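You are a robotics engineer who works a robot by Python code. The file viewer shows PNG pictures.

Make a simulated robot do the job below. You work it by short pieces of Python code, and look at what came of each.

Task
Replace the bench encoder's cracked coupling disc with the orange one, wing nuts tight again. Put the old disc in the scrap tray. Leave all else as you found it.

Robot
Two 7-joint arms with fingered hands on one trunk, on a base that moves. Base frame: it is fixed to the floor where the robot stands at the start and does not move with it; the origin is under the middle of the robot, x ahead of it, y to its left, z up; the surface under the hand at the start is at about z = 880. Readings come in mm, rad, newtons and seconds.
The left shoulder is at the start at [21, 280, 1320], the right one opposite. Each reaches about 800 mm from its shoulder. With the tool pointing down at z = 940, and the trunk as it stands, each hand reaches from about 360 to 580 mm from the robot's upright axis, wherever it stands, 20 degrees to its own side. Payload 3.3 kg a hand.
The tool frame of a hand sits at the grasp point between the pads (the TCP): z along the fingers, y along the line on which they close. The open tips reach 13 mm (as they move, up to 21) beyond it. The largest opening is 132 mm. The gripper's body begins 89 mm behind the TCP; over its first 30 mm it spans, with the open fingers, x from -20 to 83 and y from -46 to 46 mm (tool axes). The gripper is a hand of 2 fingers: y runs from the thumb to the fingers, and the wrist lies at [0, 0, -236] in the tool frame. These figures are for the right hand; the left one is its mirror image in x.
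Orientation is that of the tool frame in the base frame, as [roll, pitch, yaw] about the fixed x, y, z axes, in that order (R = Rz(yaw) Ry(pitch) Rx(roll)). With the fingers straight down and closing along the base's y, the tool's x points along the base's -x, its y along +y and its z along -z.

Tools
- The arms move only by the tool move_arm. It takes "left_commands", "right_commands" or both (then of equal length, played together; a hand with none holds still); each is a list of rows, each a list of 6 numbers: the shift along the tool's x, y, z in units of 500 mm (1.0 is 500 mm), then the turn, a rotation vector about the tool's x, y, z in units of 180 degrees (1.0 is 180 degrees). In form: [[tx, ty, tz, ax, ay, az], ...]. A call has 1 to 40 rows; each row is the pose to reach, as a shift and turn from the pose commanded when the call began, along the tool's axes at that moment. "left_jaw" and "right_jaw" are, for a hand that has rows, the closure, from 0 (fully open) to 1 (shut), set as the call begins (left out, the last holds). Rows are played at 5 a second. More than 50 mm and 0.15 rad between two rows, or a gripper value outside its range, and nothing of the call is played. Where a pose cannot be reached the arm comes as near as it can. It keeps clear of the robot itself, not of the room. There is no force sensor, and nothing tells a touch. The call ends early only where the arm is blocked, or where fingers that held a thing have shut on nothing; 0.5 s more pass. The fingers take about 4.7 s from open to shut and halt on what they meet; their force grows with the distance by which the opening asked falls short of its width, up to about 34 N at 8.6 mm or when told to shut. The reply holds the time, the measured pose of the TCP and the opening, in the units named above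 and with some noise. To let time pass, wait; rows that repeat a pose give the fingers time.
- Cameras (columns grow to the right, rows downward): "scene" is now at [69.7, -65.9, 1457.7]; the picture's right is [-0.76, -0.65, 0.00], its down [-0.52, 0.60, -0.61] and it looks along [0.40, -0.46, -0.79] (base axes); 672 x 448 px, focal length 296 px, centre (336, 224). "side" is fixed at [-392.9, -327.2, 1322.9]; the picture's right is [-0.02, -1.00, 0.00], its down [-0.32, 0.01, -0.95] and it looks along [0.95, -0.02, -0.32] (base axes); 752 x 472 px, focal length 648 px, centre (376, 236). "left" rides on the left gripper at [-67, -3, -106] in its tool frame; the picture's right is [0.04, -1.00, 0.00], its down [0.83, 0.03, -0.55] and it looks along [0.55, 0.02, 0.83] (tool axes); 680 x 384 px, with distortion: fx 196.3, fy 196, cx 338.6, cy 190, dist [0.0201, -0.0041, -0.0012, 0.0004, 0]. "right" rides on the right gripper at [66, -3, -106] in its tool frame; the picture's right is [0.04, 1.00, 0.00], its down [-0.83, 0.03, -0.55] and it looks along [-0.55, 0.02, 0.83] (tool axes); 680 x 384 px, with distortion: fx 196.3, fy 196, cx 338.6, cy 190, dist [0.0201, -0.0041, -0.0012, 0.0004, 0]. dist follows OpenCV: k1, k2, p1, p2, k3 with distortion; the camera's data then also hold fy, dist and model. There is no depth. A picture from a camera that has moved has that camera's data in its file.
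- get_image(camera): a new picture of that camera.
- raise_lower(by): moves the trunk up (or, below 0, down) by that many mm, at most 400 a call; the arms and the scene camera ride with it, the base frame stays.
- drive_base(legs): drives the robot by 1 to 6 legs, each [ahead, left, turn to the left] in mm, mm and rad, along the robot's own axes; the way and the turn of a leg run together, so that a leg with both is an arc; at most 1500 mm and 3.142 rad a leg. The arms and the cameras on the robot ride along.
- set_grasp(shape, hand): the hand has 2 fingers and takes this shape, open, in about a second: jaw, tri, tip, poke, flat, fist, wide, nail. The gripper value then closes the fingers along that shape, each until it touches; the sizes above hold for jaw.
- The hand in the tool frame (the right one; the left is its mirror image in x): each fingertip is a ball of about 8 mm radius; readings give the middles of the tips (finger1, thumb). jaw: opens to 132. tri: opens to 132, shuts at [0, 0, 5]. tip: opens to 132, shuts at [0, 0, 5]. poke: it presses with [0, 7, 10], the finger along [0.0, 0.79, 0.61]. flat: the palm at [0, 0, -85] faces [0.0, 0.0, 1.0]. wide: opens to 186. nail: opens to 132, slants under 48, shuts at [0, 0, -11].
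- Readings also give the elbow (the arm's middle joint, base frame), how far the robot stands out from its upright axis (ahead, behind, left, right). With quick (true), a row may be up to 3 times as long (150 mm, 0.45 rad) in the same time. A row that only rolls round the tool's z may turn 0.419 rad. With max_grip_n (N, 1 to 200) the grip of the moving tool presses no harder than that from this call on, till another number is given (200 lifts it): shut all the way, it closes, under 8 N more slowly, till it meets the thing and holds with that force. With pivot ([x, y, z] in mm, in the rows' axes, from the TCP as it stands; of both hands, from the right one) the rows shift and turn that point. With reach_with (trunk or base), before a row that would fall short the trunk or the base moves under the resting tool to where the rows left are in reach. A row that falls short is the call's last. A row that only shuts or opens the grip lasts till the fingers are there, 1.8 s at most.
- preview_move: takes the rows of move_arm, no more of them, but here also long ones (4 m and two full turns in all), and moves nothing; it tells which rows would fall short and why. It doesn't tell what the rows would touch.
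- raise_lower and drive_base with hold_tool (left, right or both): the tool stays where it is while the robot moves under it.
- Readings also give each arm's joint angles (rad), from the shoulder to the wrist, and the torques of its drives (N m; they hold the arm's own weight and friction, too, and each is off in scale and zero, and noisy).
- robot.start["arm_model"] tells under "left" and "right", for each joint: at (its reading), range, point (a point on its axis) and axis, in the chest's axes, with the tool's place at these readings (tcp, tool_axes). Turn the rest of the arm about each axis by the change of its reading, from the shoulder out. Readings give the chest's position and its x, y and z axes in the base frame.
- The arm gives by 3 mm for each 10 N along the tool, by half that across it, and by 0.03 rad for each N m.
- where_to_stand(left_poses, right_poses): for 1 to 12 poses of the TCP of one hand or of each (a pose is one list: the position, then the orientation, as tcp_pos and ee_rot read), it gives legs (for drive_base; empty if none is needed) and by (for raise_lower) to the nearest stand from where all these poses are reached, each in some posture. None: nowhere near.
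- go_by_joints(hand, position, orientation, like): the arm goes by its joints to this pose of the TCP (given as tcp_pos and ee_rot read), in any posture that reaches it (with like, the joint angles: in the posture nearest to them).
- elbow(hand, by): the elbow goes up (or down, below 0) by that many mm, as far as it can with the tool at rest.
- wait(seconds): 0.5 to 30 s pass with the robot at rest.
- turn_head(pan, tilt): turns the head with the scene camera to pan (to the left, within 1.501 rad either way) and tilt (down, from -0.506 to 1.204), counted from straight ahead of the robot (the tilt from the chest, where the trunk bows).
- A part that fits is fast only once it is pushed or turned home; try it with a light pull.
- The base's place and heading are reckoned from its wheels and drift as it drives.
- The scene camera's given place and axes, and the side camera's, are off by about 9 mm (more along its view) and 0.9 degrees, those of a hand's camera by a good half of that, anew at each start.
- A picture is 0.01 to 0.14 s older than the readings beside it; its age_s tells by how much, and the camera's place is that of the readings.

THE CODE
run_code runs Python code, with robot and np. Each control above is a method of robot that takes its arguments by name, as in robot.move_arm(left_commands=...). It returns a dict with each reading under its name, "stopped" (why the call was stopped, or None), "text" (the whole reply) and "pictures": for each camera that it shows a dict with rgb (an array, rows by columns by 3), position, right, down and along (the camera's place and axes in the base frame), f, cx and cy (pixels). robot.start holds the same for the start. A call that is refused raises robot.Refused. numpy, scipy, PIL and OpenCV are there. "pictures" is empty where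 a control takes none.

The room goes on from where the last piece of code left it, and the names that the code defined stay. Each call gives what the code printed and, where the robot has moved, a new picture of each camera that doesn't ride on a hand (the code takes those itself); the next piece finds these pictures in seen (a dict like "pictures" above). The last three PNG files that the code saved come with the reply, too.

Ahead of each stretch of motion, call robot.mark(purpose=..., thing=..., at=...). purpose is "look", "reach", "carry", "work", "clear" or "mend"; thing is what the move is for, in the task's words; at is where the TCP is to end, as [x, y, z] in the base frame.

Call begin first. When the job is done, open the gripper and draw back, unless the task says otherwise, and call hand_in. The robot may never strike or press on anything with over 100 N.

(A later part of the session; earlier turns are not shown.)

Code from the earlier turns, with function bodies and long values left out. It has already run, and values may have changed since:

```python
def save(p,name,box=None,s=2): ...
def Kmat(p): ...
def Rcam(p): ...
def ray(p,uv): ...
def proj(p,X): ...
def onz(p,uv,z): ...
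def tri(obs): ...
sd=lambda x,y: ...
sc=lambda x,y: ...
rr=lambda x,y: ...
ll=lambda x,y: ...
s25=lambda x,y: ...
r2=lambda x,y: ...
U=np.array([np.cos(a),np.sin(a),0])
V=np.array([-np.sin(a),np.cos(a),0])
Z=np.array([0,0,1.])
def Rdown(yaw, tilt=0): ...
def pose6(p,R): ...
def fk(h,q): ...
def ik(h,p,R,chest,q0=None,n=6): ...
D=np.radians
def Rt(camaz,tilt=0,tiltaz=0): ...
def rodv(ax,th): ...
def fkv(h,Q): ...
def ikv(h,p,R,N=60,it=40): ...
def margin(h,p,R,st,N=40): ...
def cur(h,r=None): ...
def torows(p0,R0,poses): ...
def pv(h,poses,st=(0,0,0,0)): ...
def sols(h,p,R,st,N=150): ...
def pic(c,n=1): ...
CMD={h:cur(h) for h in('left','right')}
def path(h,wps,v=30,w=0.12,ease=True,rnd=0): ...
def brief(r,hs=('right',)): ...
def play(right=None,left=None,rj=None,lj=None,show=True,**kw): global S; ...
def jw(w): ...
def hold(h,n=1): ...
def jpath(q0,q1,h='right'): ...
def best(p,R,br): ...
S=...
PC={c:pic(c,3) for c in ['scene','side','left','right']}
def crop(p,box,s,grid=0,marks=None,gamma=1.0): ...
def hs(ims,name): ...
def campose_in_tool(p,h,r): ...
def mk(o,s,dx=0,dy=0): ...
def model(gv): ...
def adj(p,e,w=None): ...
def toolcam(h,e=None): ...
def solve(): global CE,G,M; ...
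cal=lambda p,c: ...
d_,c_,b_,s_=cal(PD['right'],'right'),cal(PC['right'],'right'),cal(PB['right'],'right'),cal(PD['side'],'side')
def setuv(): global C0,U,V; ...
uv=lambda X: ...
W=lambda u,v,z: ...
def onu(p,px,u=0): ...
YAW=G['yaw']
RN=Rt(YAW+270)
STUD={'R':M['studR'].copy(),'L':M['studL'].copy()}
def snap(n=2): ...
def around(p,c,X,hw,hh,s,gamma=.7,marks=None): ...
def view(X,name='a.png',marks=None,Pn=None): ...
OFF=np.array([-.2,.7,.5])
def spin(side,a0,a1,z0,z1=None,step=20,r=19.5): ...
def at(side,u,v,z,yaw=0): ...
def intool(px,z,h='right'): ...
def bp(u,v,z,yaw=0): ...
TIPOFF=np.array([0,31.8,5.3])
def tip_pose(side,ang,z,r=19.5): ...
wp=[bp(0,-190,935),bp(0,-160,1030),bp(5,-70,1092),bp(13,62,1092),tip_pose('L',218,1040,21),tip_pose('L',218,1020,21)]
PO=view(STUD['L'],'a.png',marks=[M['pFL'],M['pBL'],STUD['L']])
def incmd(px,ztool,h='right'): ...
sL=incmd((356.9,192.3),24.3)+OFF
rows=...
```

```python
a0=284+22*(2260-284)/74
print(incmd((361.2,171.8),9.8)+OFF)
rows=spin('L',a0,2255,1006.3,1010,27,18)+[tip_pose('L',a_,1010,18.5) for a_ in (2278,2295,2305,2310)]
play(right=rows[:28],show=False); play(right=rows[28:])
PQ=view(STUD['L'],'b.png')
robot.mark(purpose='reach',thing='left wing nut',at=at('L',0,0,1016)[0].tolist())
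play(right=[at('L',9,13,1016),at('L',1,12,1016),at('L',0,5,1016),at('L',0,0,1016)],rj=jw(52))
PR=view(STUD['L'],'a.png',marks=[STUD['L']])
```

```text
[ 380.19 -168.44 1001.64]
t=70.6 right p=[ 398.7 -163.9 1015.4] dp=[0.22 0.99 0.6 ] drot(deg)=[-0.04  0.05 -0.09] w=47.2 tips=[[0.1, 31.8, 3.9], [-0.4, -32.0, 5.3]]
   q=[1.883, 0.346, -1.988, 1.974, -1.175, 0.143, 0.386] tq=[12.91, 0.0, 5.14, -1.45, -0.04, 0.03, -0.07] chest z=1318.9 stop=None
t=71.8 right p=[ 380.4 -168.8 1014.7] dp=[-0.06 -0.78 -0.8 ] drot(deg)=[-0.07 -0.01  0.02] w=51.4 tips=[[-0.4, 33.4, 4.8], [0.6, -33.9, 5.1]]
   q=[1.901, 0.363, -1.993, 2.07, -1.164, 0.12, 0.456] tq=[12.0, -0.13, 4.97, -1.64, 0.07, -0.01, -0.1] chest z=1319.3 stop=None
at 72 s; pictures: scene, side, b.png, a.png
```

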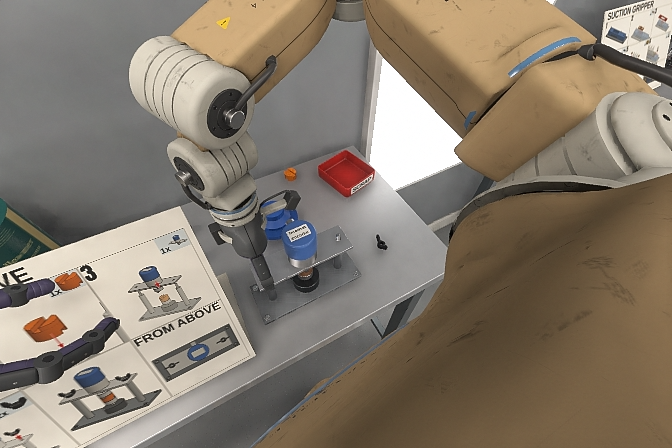

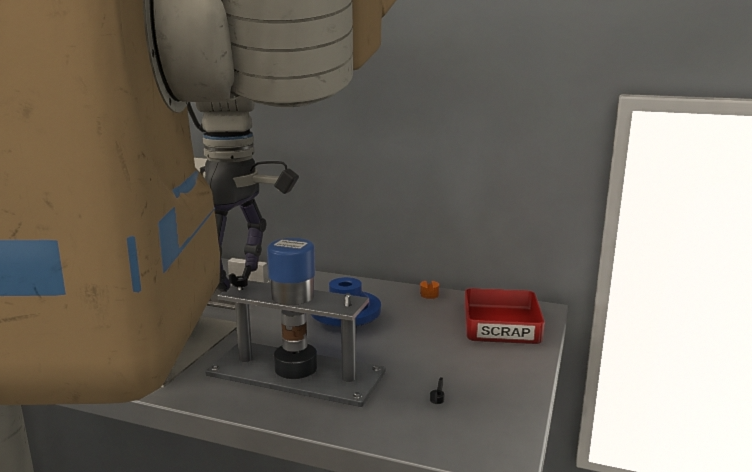

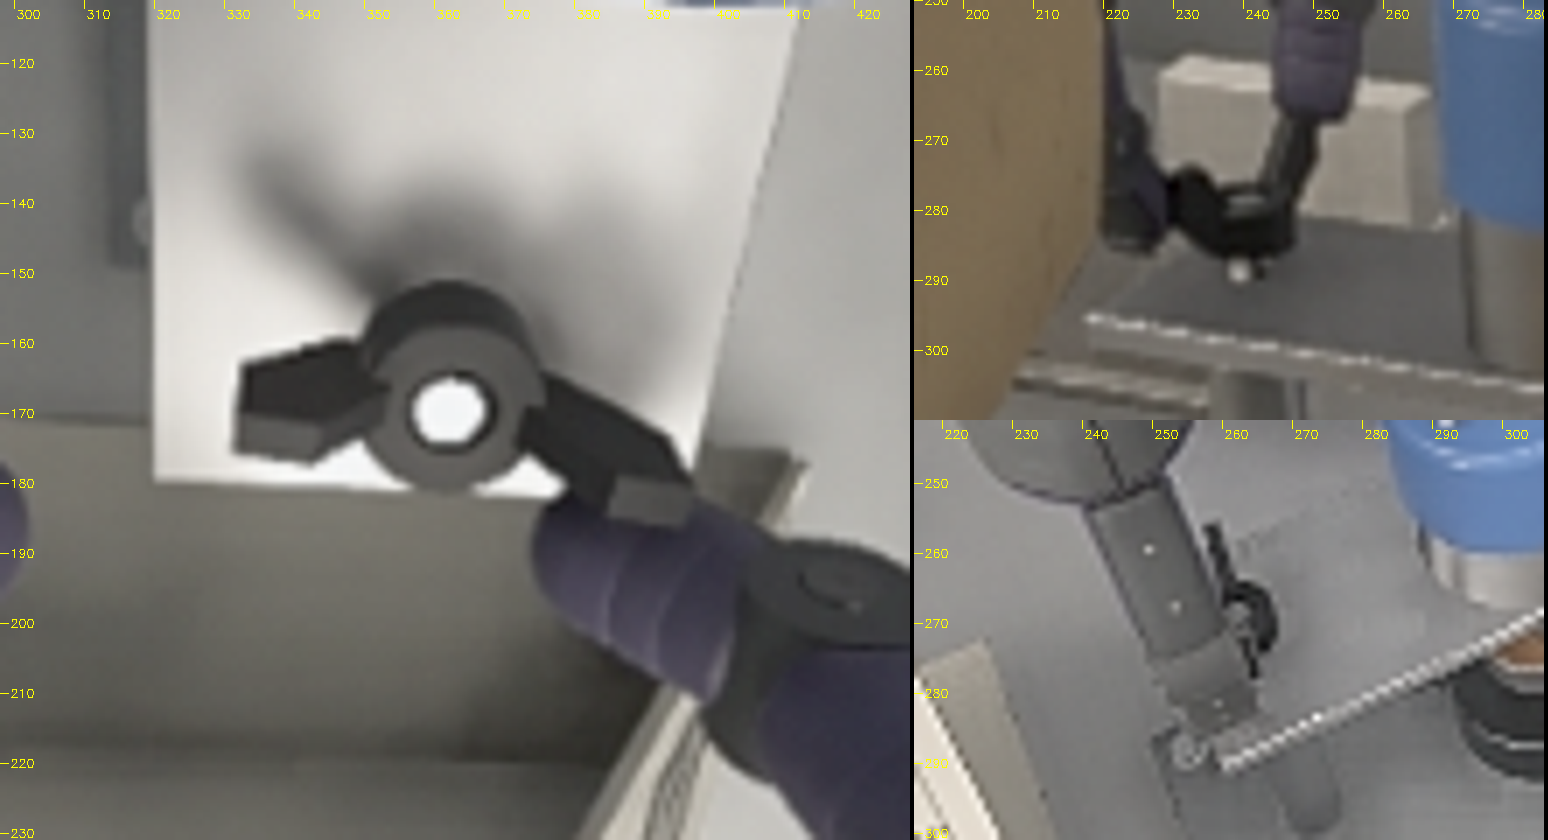

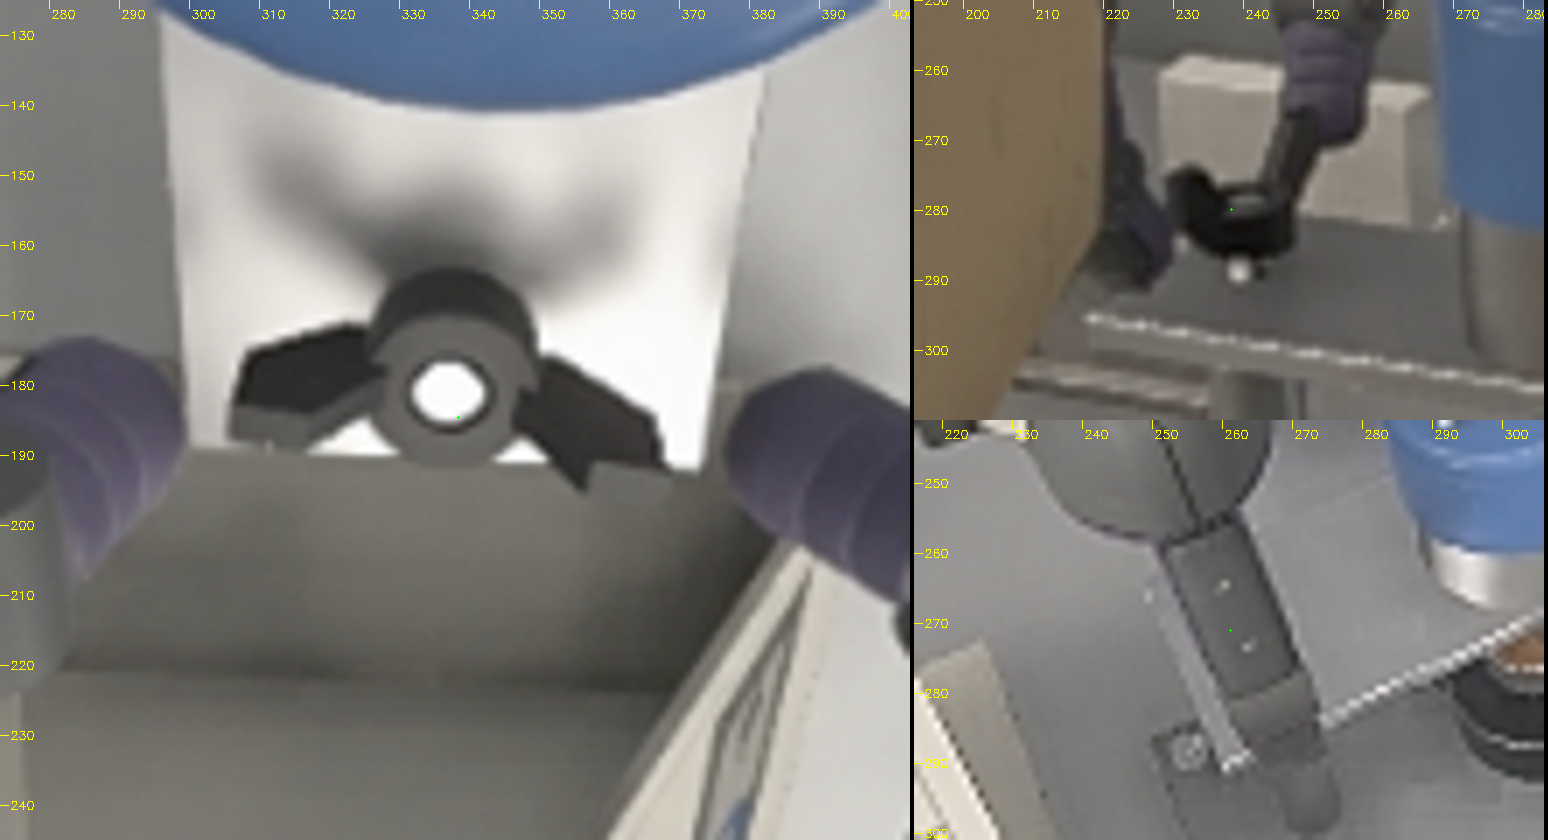

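```python
print('stud',intool((337,181),14.6),'wings',intool((305.8,185),0.7),intool((368,194.5),0.7))
STUD['L']=STUD['L']+0.6*U-0.7*V
robot.mark(purpose='reach',thing='left wing nut',at=at('L',0,0,1016)[0].tolist())
play(right=[at('L',0,0,1016,-7)]*5,rj=1,max_grip_n=12)
PS=view(STUD['L'],'a.png')
robot.mark(purpose='carry',thing='left wing nut',at=bp(0,-150,900.5)[0].tolist())
play(right=[at('L',0,0,z,-7) for z in (1018,1021,1025,1030)])
PT=view(STUD['L'],'b.png')
```

```text
stud [-0.23 -0.78 14.6 ] wings [  4.28 -20.3    0.7 ] [-1.11 19.28  0.7 ]
t=73.3 right p=[ 379.2 -165.2 1017.1] dp=[-1.58  3.68  1.6 ] drot(deg)=[ 0.2   0.13 -0.02] w=29.0 tips=[[0.1, 20.3, 3.5], [0.6, -13.4, 1.3]]
   q=[1.89, 0.363, -1.981, 2.063, -1.171, 0.122, 0.574] tq=[12.35, 1.37, 2.52, -2.87, -1.97, -0.82, -0.07] chest z=1319.2 stop=None
STOPPED stopped in row 4 (right hand): the held thing left the tool; the commanded pose is now the measured one
t=75.1 right p=[ 376.7 -164.5 1029.5] dp=[-4.08  4.38  0.  ] drot(deg)=[ 0.16  0.67 -0.08] w=12.3 tips=[[0.2, 12.9, 3.1], [0.1, -4.7, 0.7]]
   q=[1.92, 0.368, -1.957, 2.07, -1.19, 0.171, 0.581] tq=[12.98, 0.38, 4.22, -2.54, -1.0, -1.04, -0.01] chest z=1320.0 stop=stopped in row 4 (right hand): the held thing left the tool; the commanded pose is now the measured one
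at 75 s; pictures: scene, side, a.png, b.png
```

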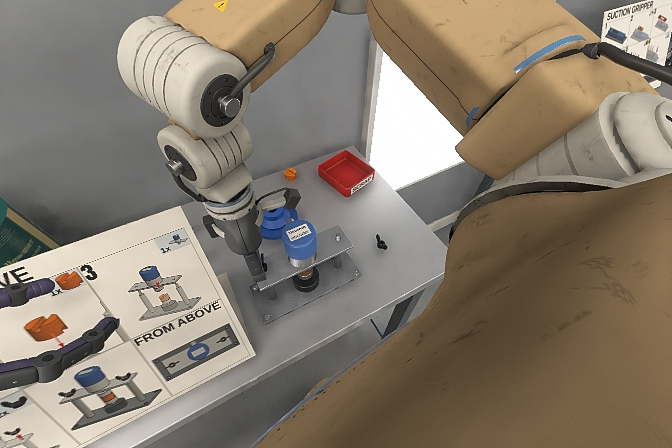

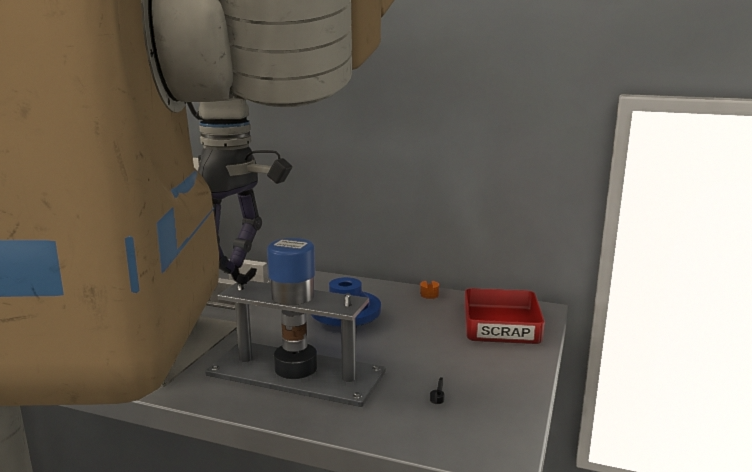

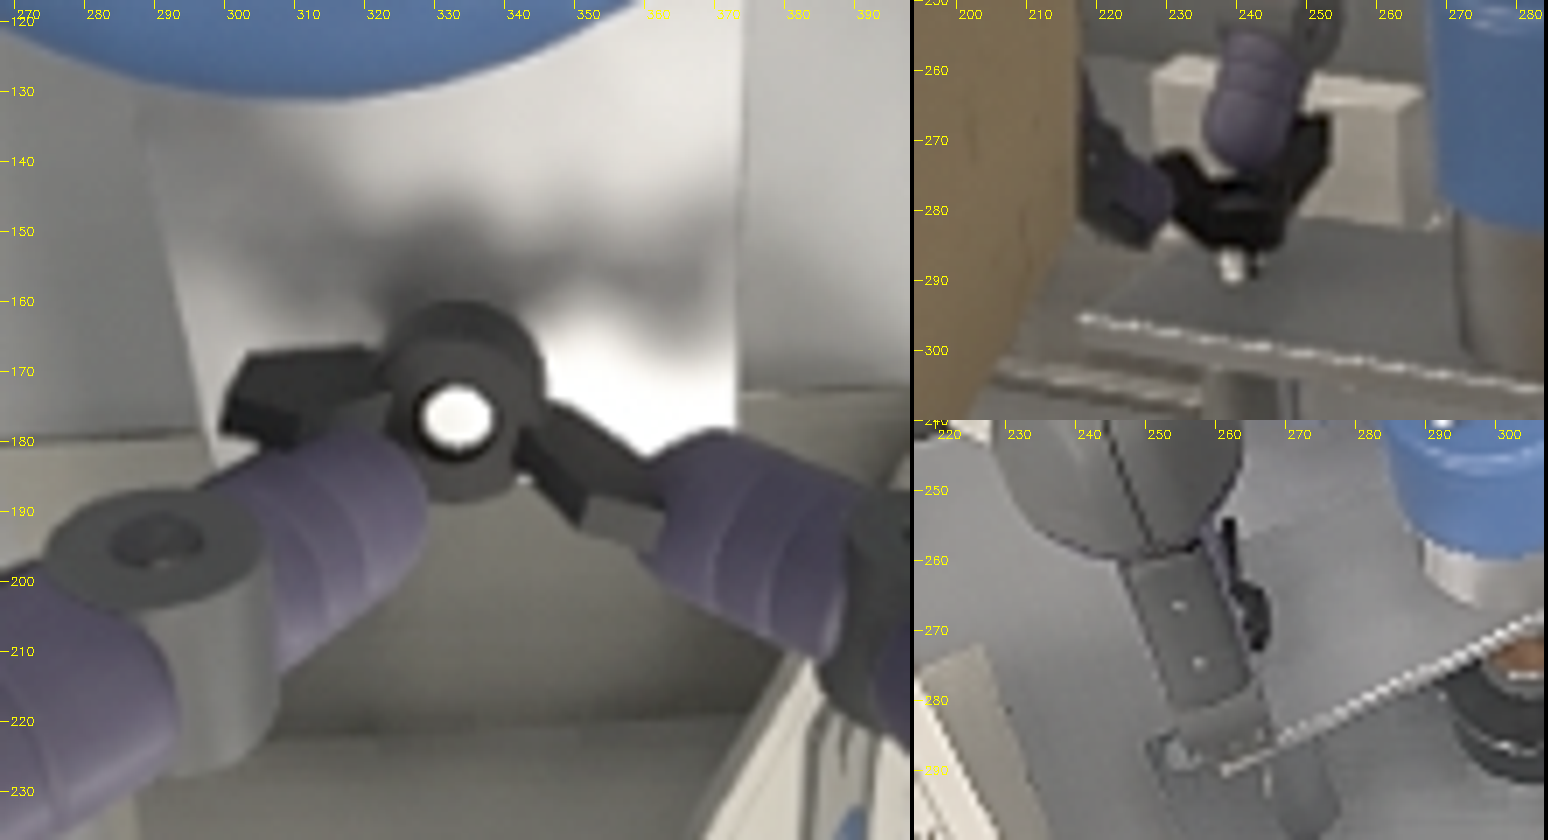

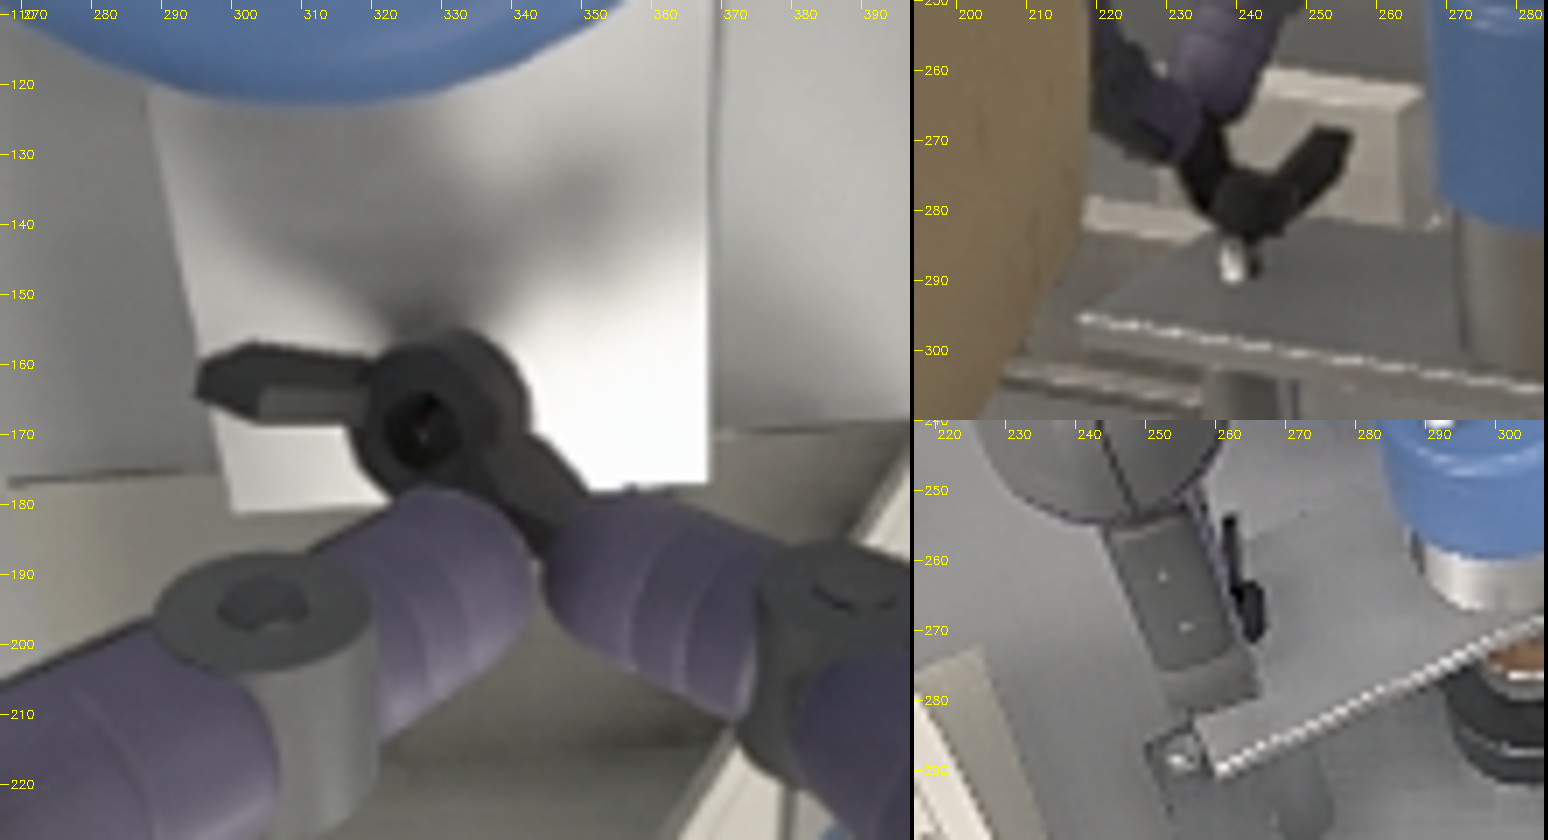

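```python
print(S['text'])
PU=snap(4)
hs([around(PR['left'],'left',STUD['L']+[0,0,10],28,28,10,marks=[STUD['L']])[::-1,::-1],around(PS['left'],'left',STUD['L']+[0,0,10],28,28,10,marks=[STUD['L']])[::-1,::-1],around(PU['left'],'left',STUD['L']+[0,0,10],28,28,10,marks=[STUD['L']])[::-1,::-1]],'a.png')
hs([around(PU['right'],'right',STUD['L'],45,40,10,gamma=.45,marks=[STUD['L']]),around(PU['side'],'side',STUD['L'],28,25,16,gamma=.45,marks=[STUD['L']])],'b.png')
```

```text
time_s: 75.1
left_tcp_pos: [403.7, 24.5, 1164.0]
left_ee_rot: [3.141, -0.961, -1.307]
left_width: 80.0
left_shape: jaw
left_fingertips: [[0.4, 47.5, 5.3], [0.0, -48.4, 5.0]]
left_joint angles: [1.506, 0.74, -1.356, 2.276, -0.792, -0.138, 0.182]
left_joint torques: [10.34, -0.12, 5.72, -0.3, 1.34, -0.28, 0.12]
left_elbow: [307.0, 459.5, 1309.7]
right_tcp_pos: [376.7, -164.5, 1029.5]
right_ee_rot: [3.13, -0.003, -2.053]
right_width: 12.3
right_shape: jaw
right_fingertips: [[0.2, 12.9, 3.1], [0.1, -4.7, 0.7]]
right_joint angles: [1.92, 0.368, -1.957, 2.07, -1.19, 0.171, 0.581]
right_joint torques: [12.98, 0.38, 4.22, -2.54, -1.0, -1.04, -0.01]
right_elbow: [343.2, -356.5, 1406.3]
right joints allow a turn about the tool's z of: [2.443, -3.665]
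trunk travel left (down, up): [-601.0, 160.0]
robot x, y, heading: [57.7, 1.9, 0.0]
stands out: [412.0, 295.0, 522.0, 423.0]
chest position: [59.9, 7.5, 1320.0]
chest axes: [[1.0, -0.0001, -0.0077], [0.0001, 1.0, -0.0008], [0.0077, 0.0008, 1.0]]
head pan, tilt: [-0.86, 0.911]
stopped in row 4 (right hand): the held thing left the tool; the commanded pose is now the measured one
at 75 s; pictures: a.png, b.png
```

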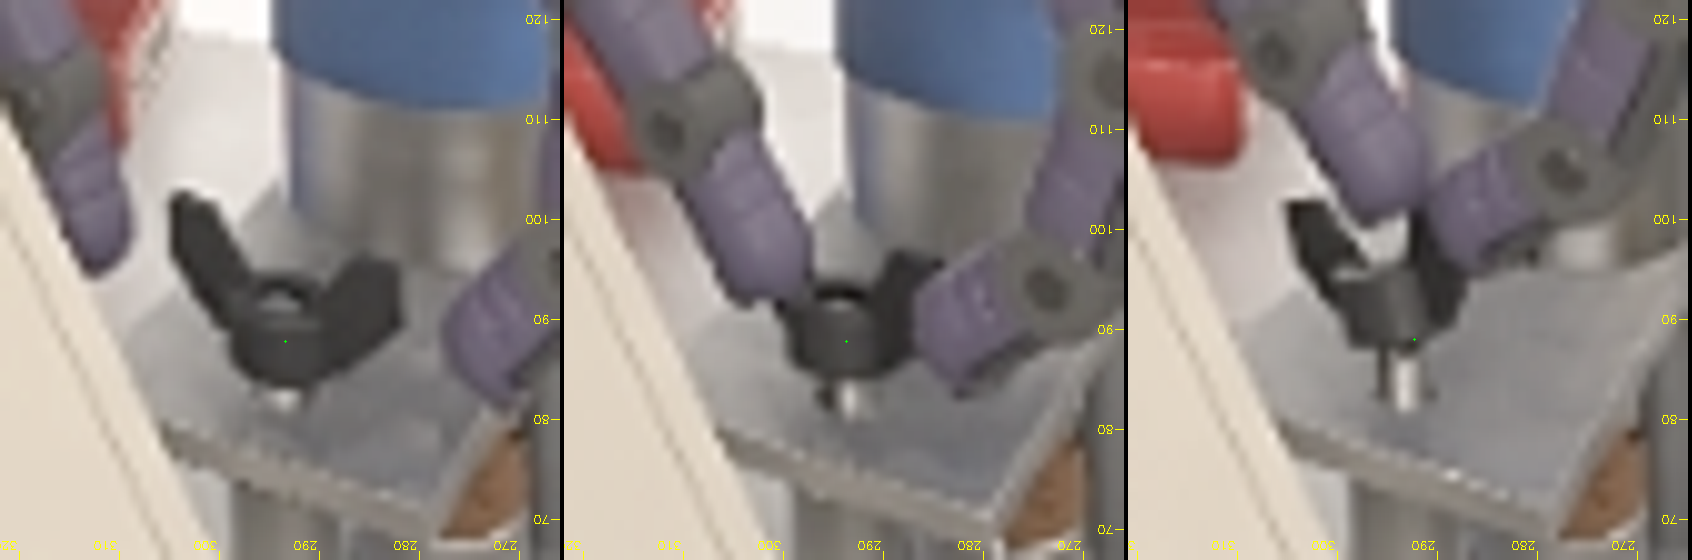

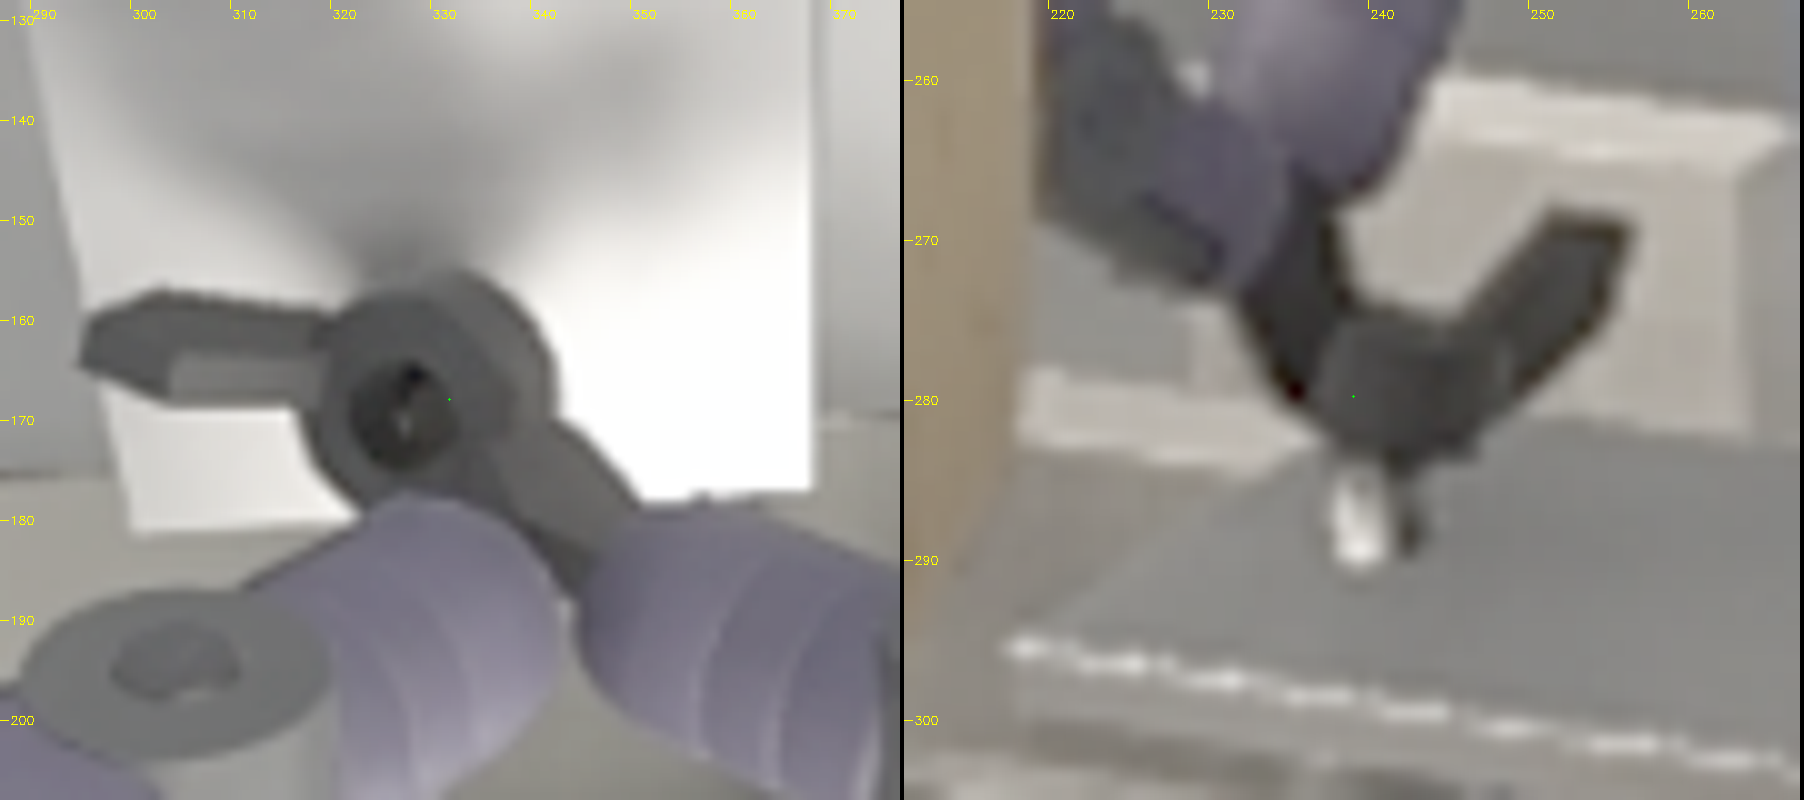

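```python
CMD['right']=cur('right')
p0,R0=CMD['right']
robot.mark(purpose='mend',thing='left wing nut',at=(p0-5*U+3*V-7*Z).tolist())
play(right=[(p0+du*U+dv*V+dz*Z,Rt(YAW+263)) for du,dv,dz in((-1,.5,-1.5),(-2.5,1.5,-3),(-4,2.3,-5),(-5,3,-7))])
def view2(X,name='a.png',marks=None,g=.55):
    Pn=snap(2)
    hs([around(Pn['right'],'right',X,55,50,8,gamma=g,marks=marks),np.vstack([around(Pn['side'],'side',X,35,20,10,gamma=g,marks=marks),around(Pn['left'],'left',X,35,20,10,gamma=g,marks=marks)[::-1,::-1]])],name); return Pn
PV=view2(STUD['L'])
```

```text
t=76.4 right p=[ 375.7 -160.3 1023.1] dp=[ 2.63 -0.36  0.6 ] drot(deg)=[ 0.14 -0.11  0.03] w=9.1 tips=[[-0.2, 10.1, 4.6], [-0.4, -6.8, 2.3]]
   q=[1.906, 0.353, -1.955, 2.087, -1.187, 0.134, 0.611] tq=[10.84, 0.16, 3.3, -1.65, -0.72, -0.42, -0.02] chest z=1320.0 stop=None
at 76 s; pictures: scene, side, a.png
```

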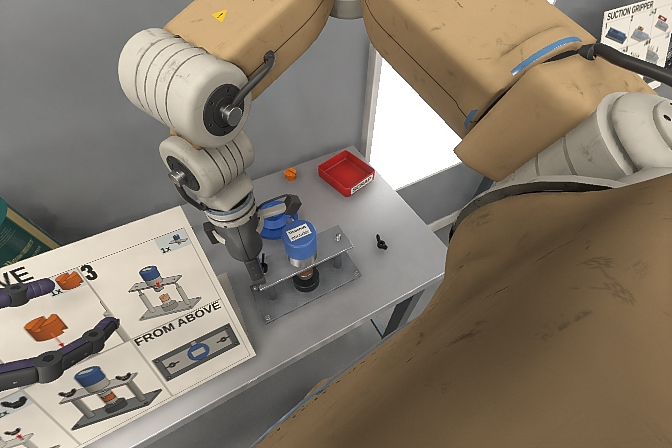

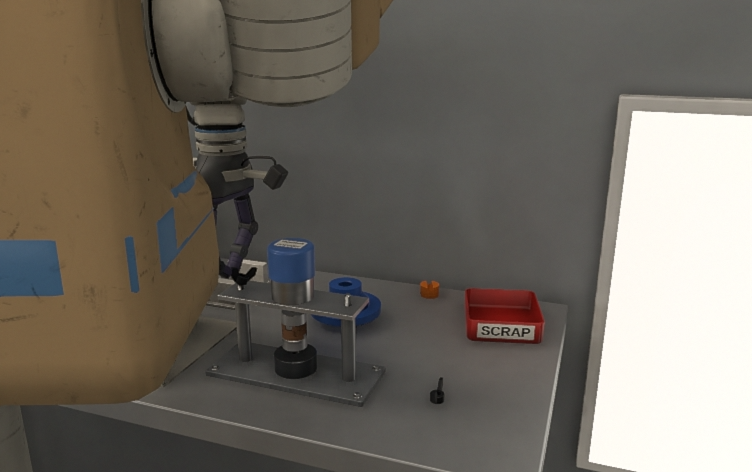

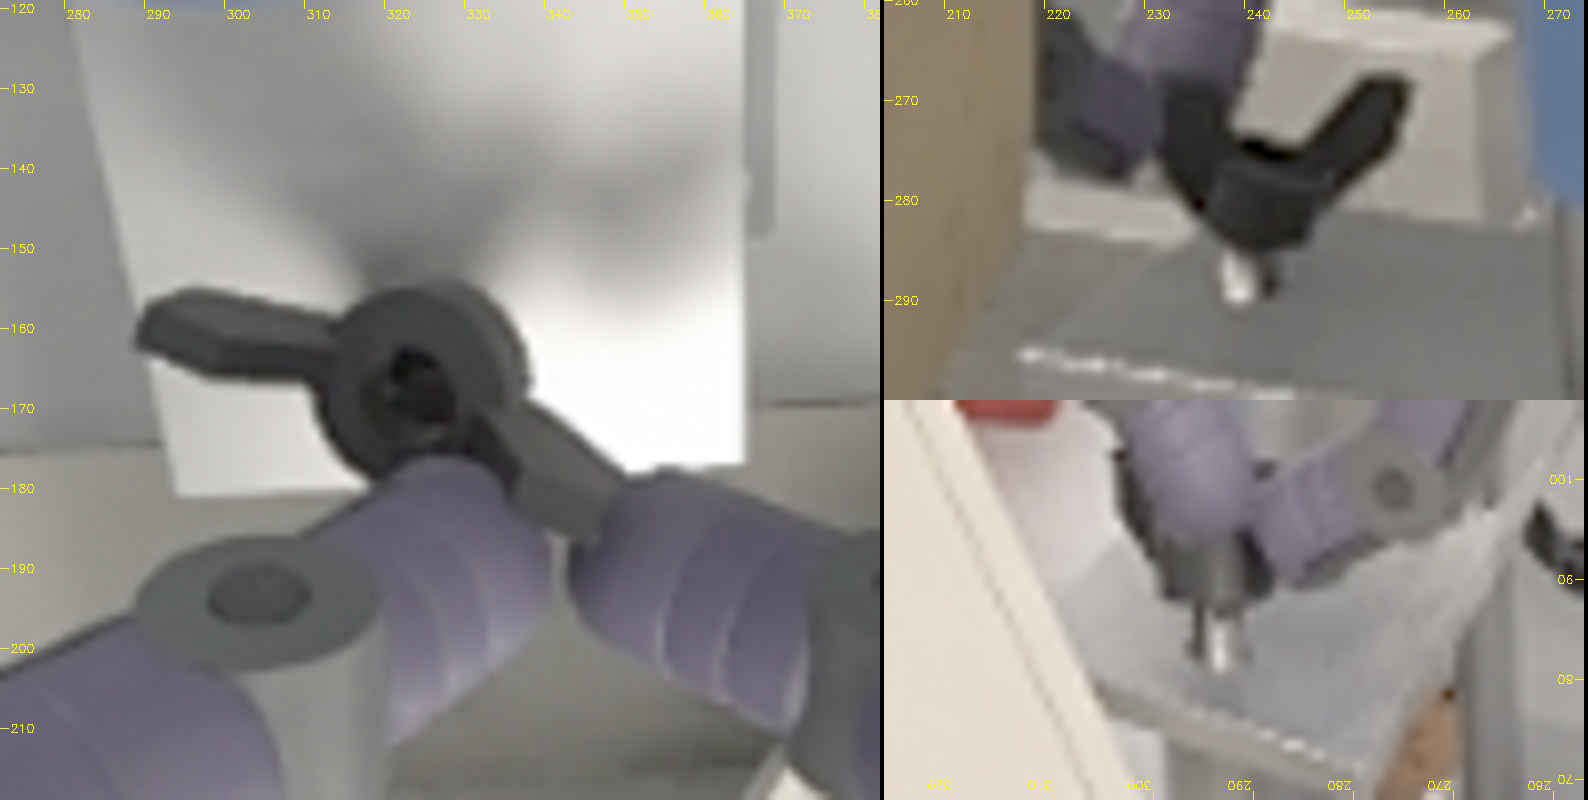

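```python
p0,R0=CMD['right']
robot.mark(purpose='mend',thing='left wing nut',at=(p0+12*V).tolist())
play(right=[(p0+dv*V+dz*Z,R0) for dv,dz in((1.5,-.7),(3,-1.5),(5,-2))])
PW=view2(STUD['L'],'b.png')
play(right=[(p0+dv*V-2*Z,R0) for dv in(7,9,11,12,12,12,12)],rj=jw(48))
PX=view2(STUD['L'])
```

```text
STOPPED stopped in row 3 (right hand): the held thing left the tool; the commanded pose is now the measured one
t=77.7 right p=[ 376.4 -158.2 1021.1] dp=[ 1.57 -2.95  0.6 ] drot(deg)=[ 0.06 -0.39  0.03] w=0.2 tips=[[-0.4, 7.3, 4.9], [0.2, -7.5, 5.4]]
   q=[1.895, 0.337, -1.958, 2.07, -1.185, 0.126, 0.611] tq=[10.94, 0.05, 4.5, -1.6, 0.15, -0.14, -0.1] chest z=1318.9 stop=stopped in row 3 (right hand): the held thing left the tool; the commanded pose is now the measured one
t=79.2 right p=[ 379.7 -151.1 1020.9] dp=[ 2.42 -2.4   0.4 ] drot(deg)=[ 0.06 -0.39  0.03] w=48.0 tips=[[-0.6, 32.6, 4.8], [0.4, -33.0, 5.0]]
   q=[1.892, 0.316, -1.951, 2.047, -1.187, 0.133, 0.611] tq=[11.91, 0.41, 5.03, -1.2, 0.08, -0.04, -0.03] chest z=1318.9 stop=None
at 79 s; pictures: scene, side, b.png, a.png
```

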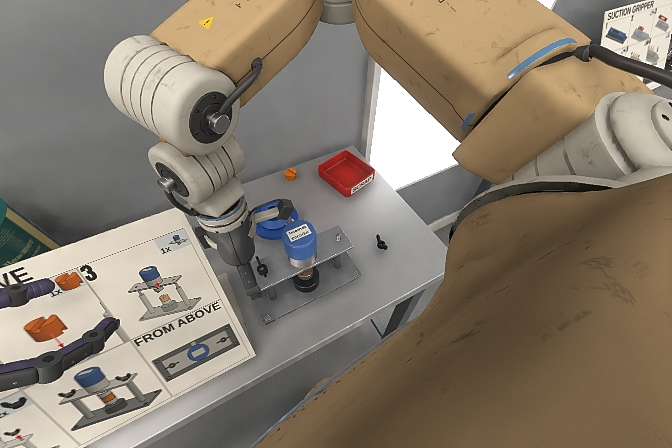

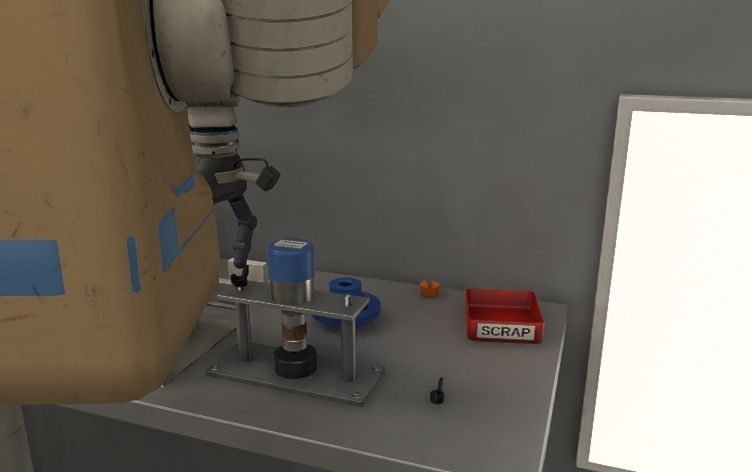

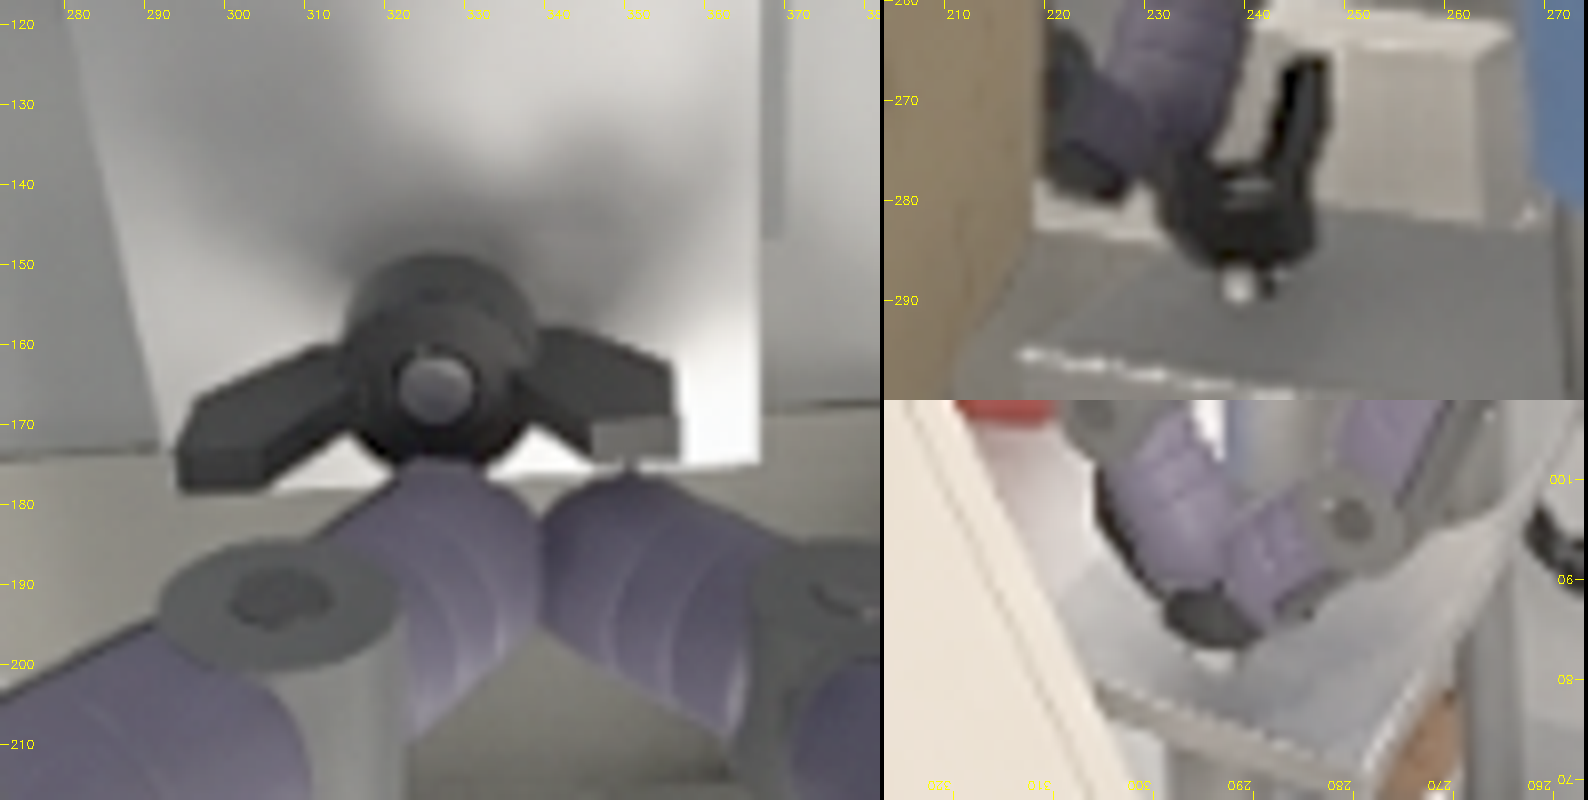

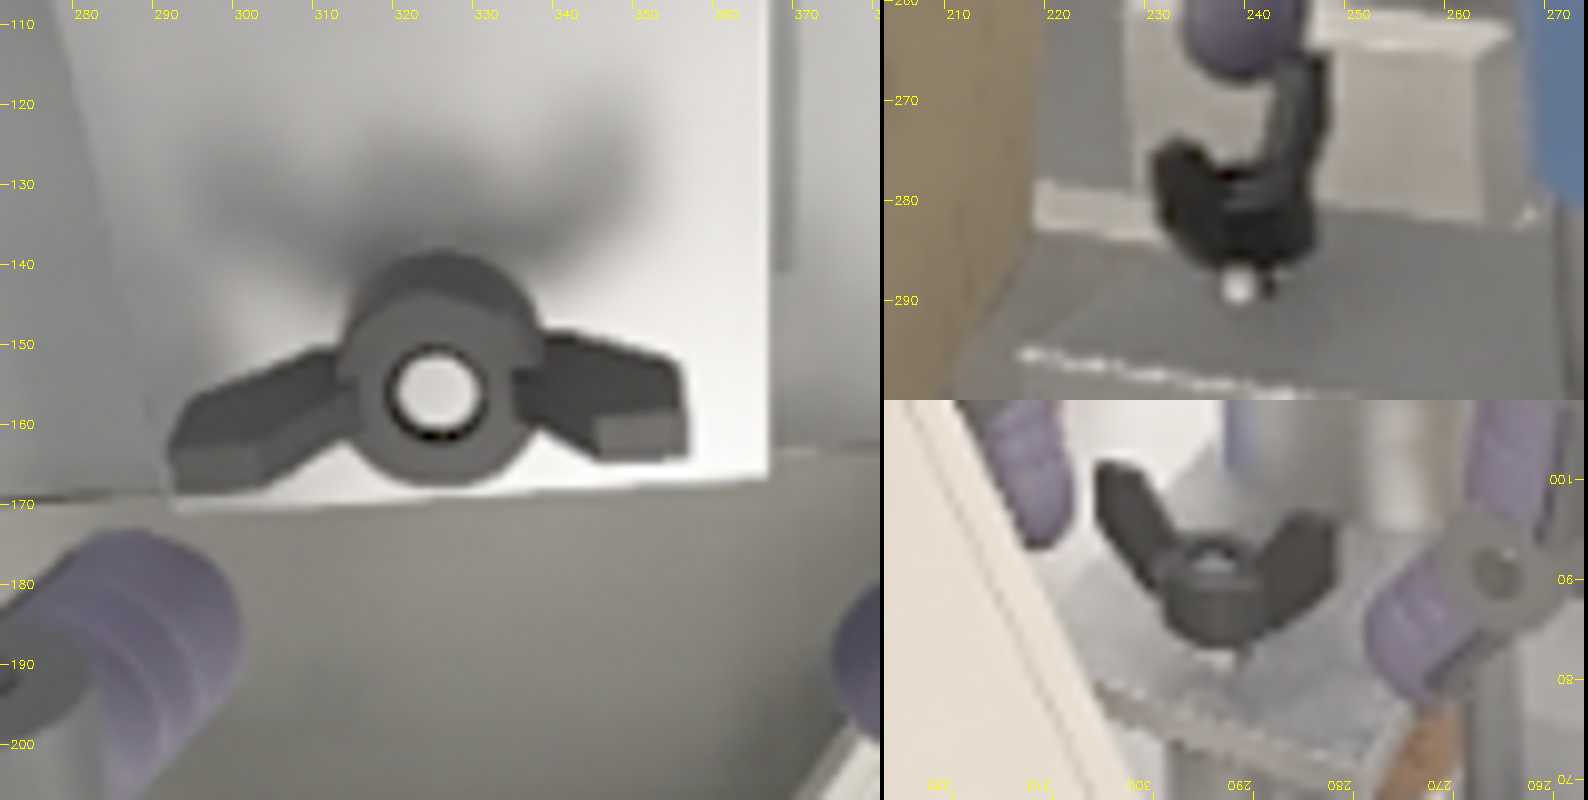

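```python
CMD['right']=cur('right'); CMD['right']=(CMD['right'][0]-[0,0,.4],CMD['right'][1])
def wingang(pl,pr,z):
    a_,b_=intool(pl,z),intool(pr,z); d=b_-a_; return np.degrees(np.arctan2(d[0],d[1])),(a_+b_)/2,np.linalg.norm(d)
print(wingang((292.2,166),(357,161.2),7))
sL=incmd((325.7,156),19.5)+OFF; print(sL,STUD['L'])
STUD['L']=np.array([sL[0],sL[1],1001.4])
robot.mark(purpose='mend',thing='left wing nut',at=at('L',0,0,1015)[0].tolist())
play(right=[at('L',-1,13,1018,-3),at('L',0,6,1016,-.5),at('L',0,-.5,1015,-.5)],rj=jw(50))
PY=view2(STUD['L'])
```

```text
(np.float64(7.3086619541999704), array([16.41, -9.2 ,  7.  ]), np.float64(40.168761396252854))
[ 380.28 -168.76 1001.49] [ 380.58 -168.18 1001.4 ]
t=80.2 right p=[ 381.2 -169.6 1013.2] dp=[ 0.89  0.33 -1.3 ] drot(deg)=[ 0.13 -0.15 -0.22] w=50.0 tips=[[0.0, 32.5, 5.1], [-0.4, -34.4, 5.1]]
   q=[1.885, 0.374, -1.983, 2.07, -1.175, 0.108, 0.461] tq=[12.1, -0.46, 4.97, -1.33, 0.03, 0.0, 0.0] chest z=1318.9 stop=None
at 80 s; pictures: scene, side, a.png
```

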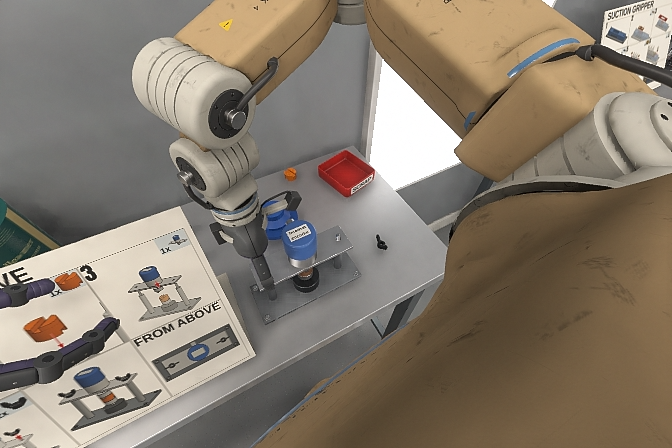

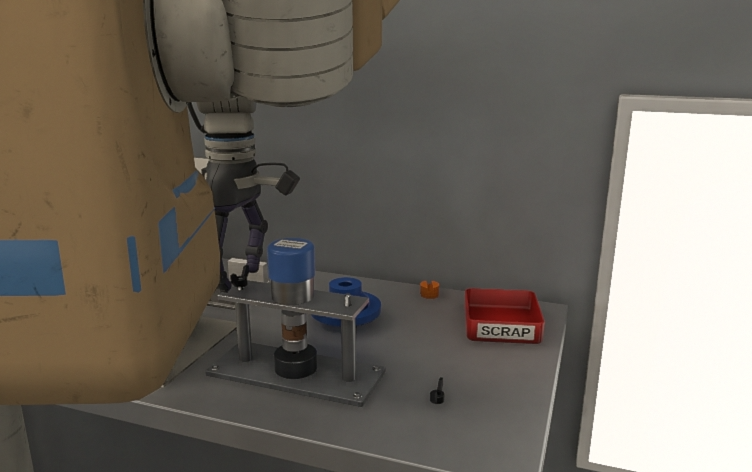

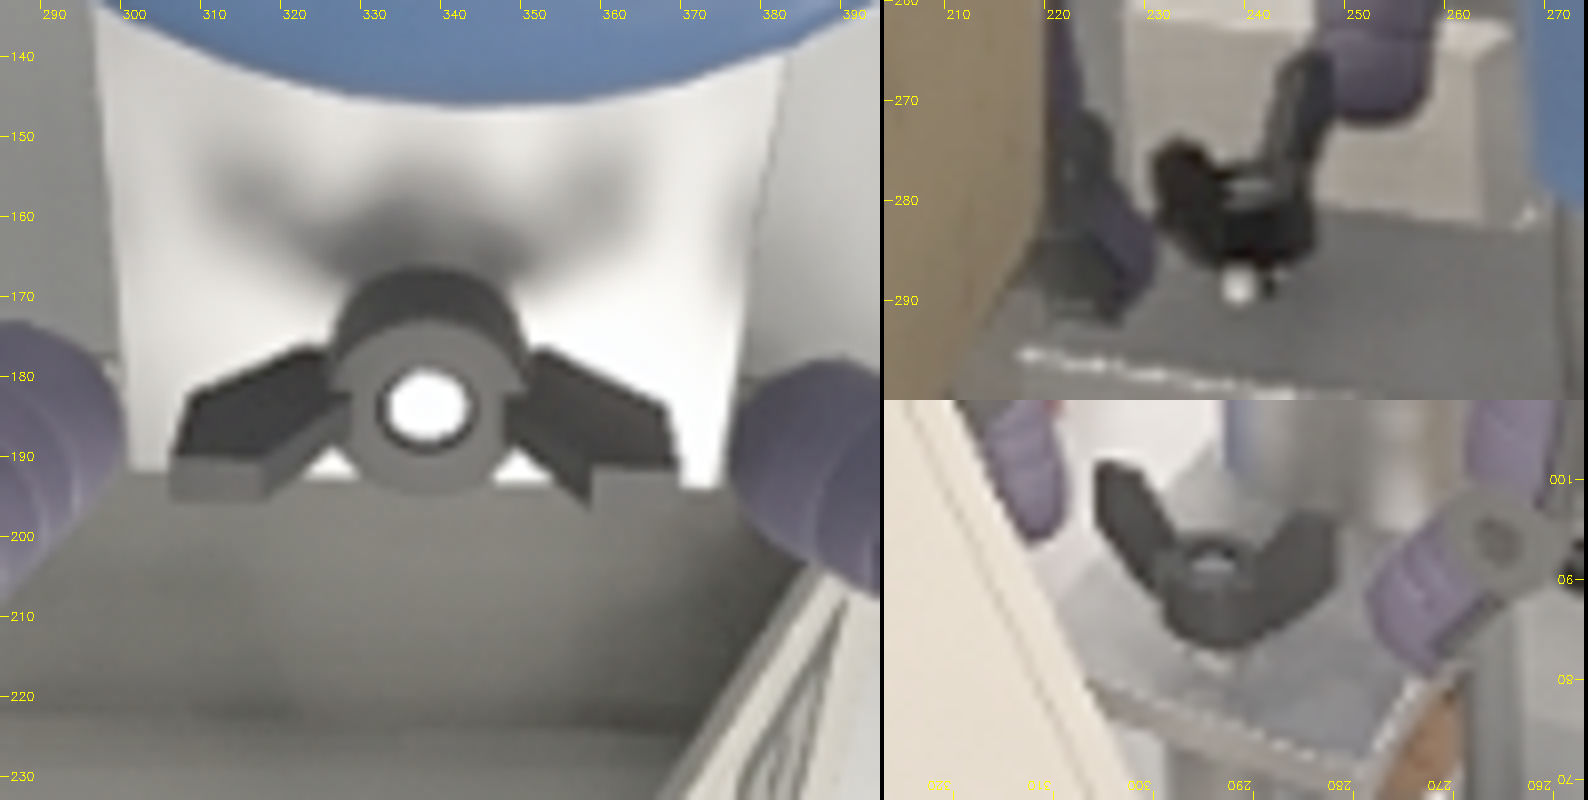

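```python
print(wingang((306.3,193),(369.7,194.6),1),intool((338.5,183.8),13))
robot.mark(purpose='mend',thing='left wing nut',at=at('L',0,0,1015)[0].tolist())
play(right=[at('L',0,-.3,1015,.3)]*5,rj=jw(35),max_grip_n=6)
PZ=view2(STUD['L'])
```

```text
(np.float64(0.8780090309645793), array([-1.66,  0.07,  1.  ]), np.float64(40.7678534014213)) [-1.48  0.32 13.  ]
t=81.6 right p=[ 381.7 -169.8 1012.7] dp=[ 1.32 -0.06 -1.8 ] drot(deg)=[ 0.06 -0.18 -0.11] w=37.3 tips=[[0.3, 25.9, 4.9], [0.5, -26.1, 3.7]]
   q=[1.885, 0.372, -1.984, 2.065, -1.175, 0.11, 0.44] tq=[11.94, -0.31, 5.07, -1.09, 0.05, -0.13, -0.04] chest z=1318.9 stop=None
at 82 s; pictures: scene, side, a.png
```

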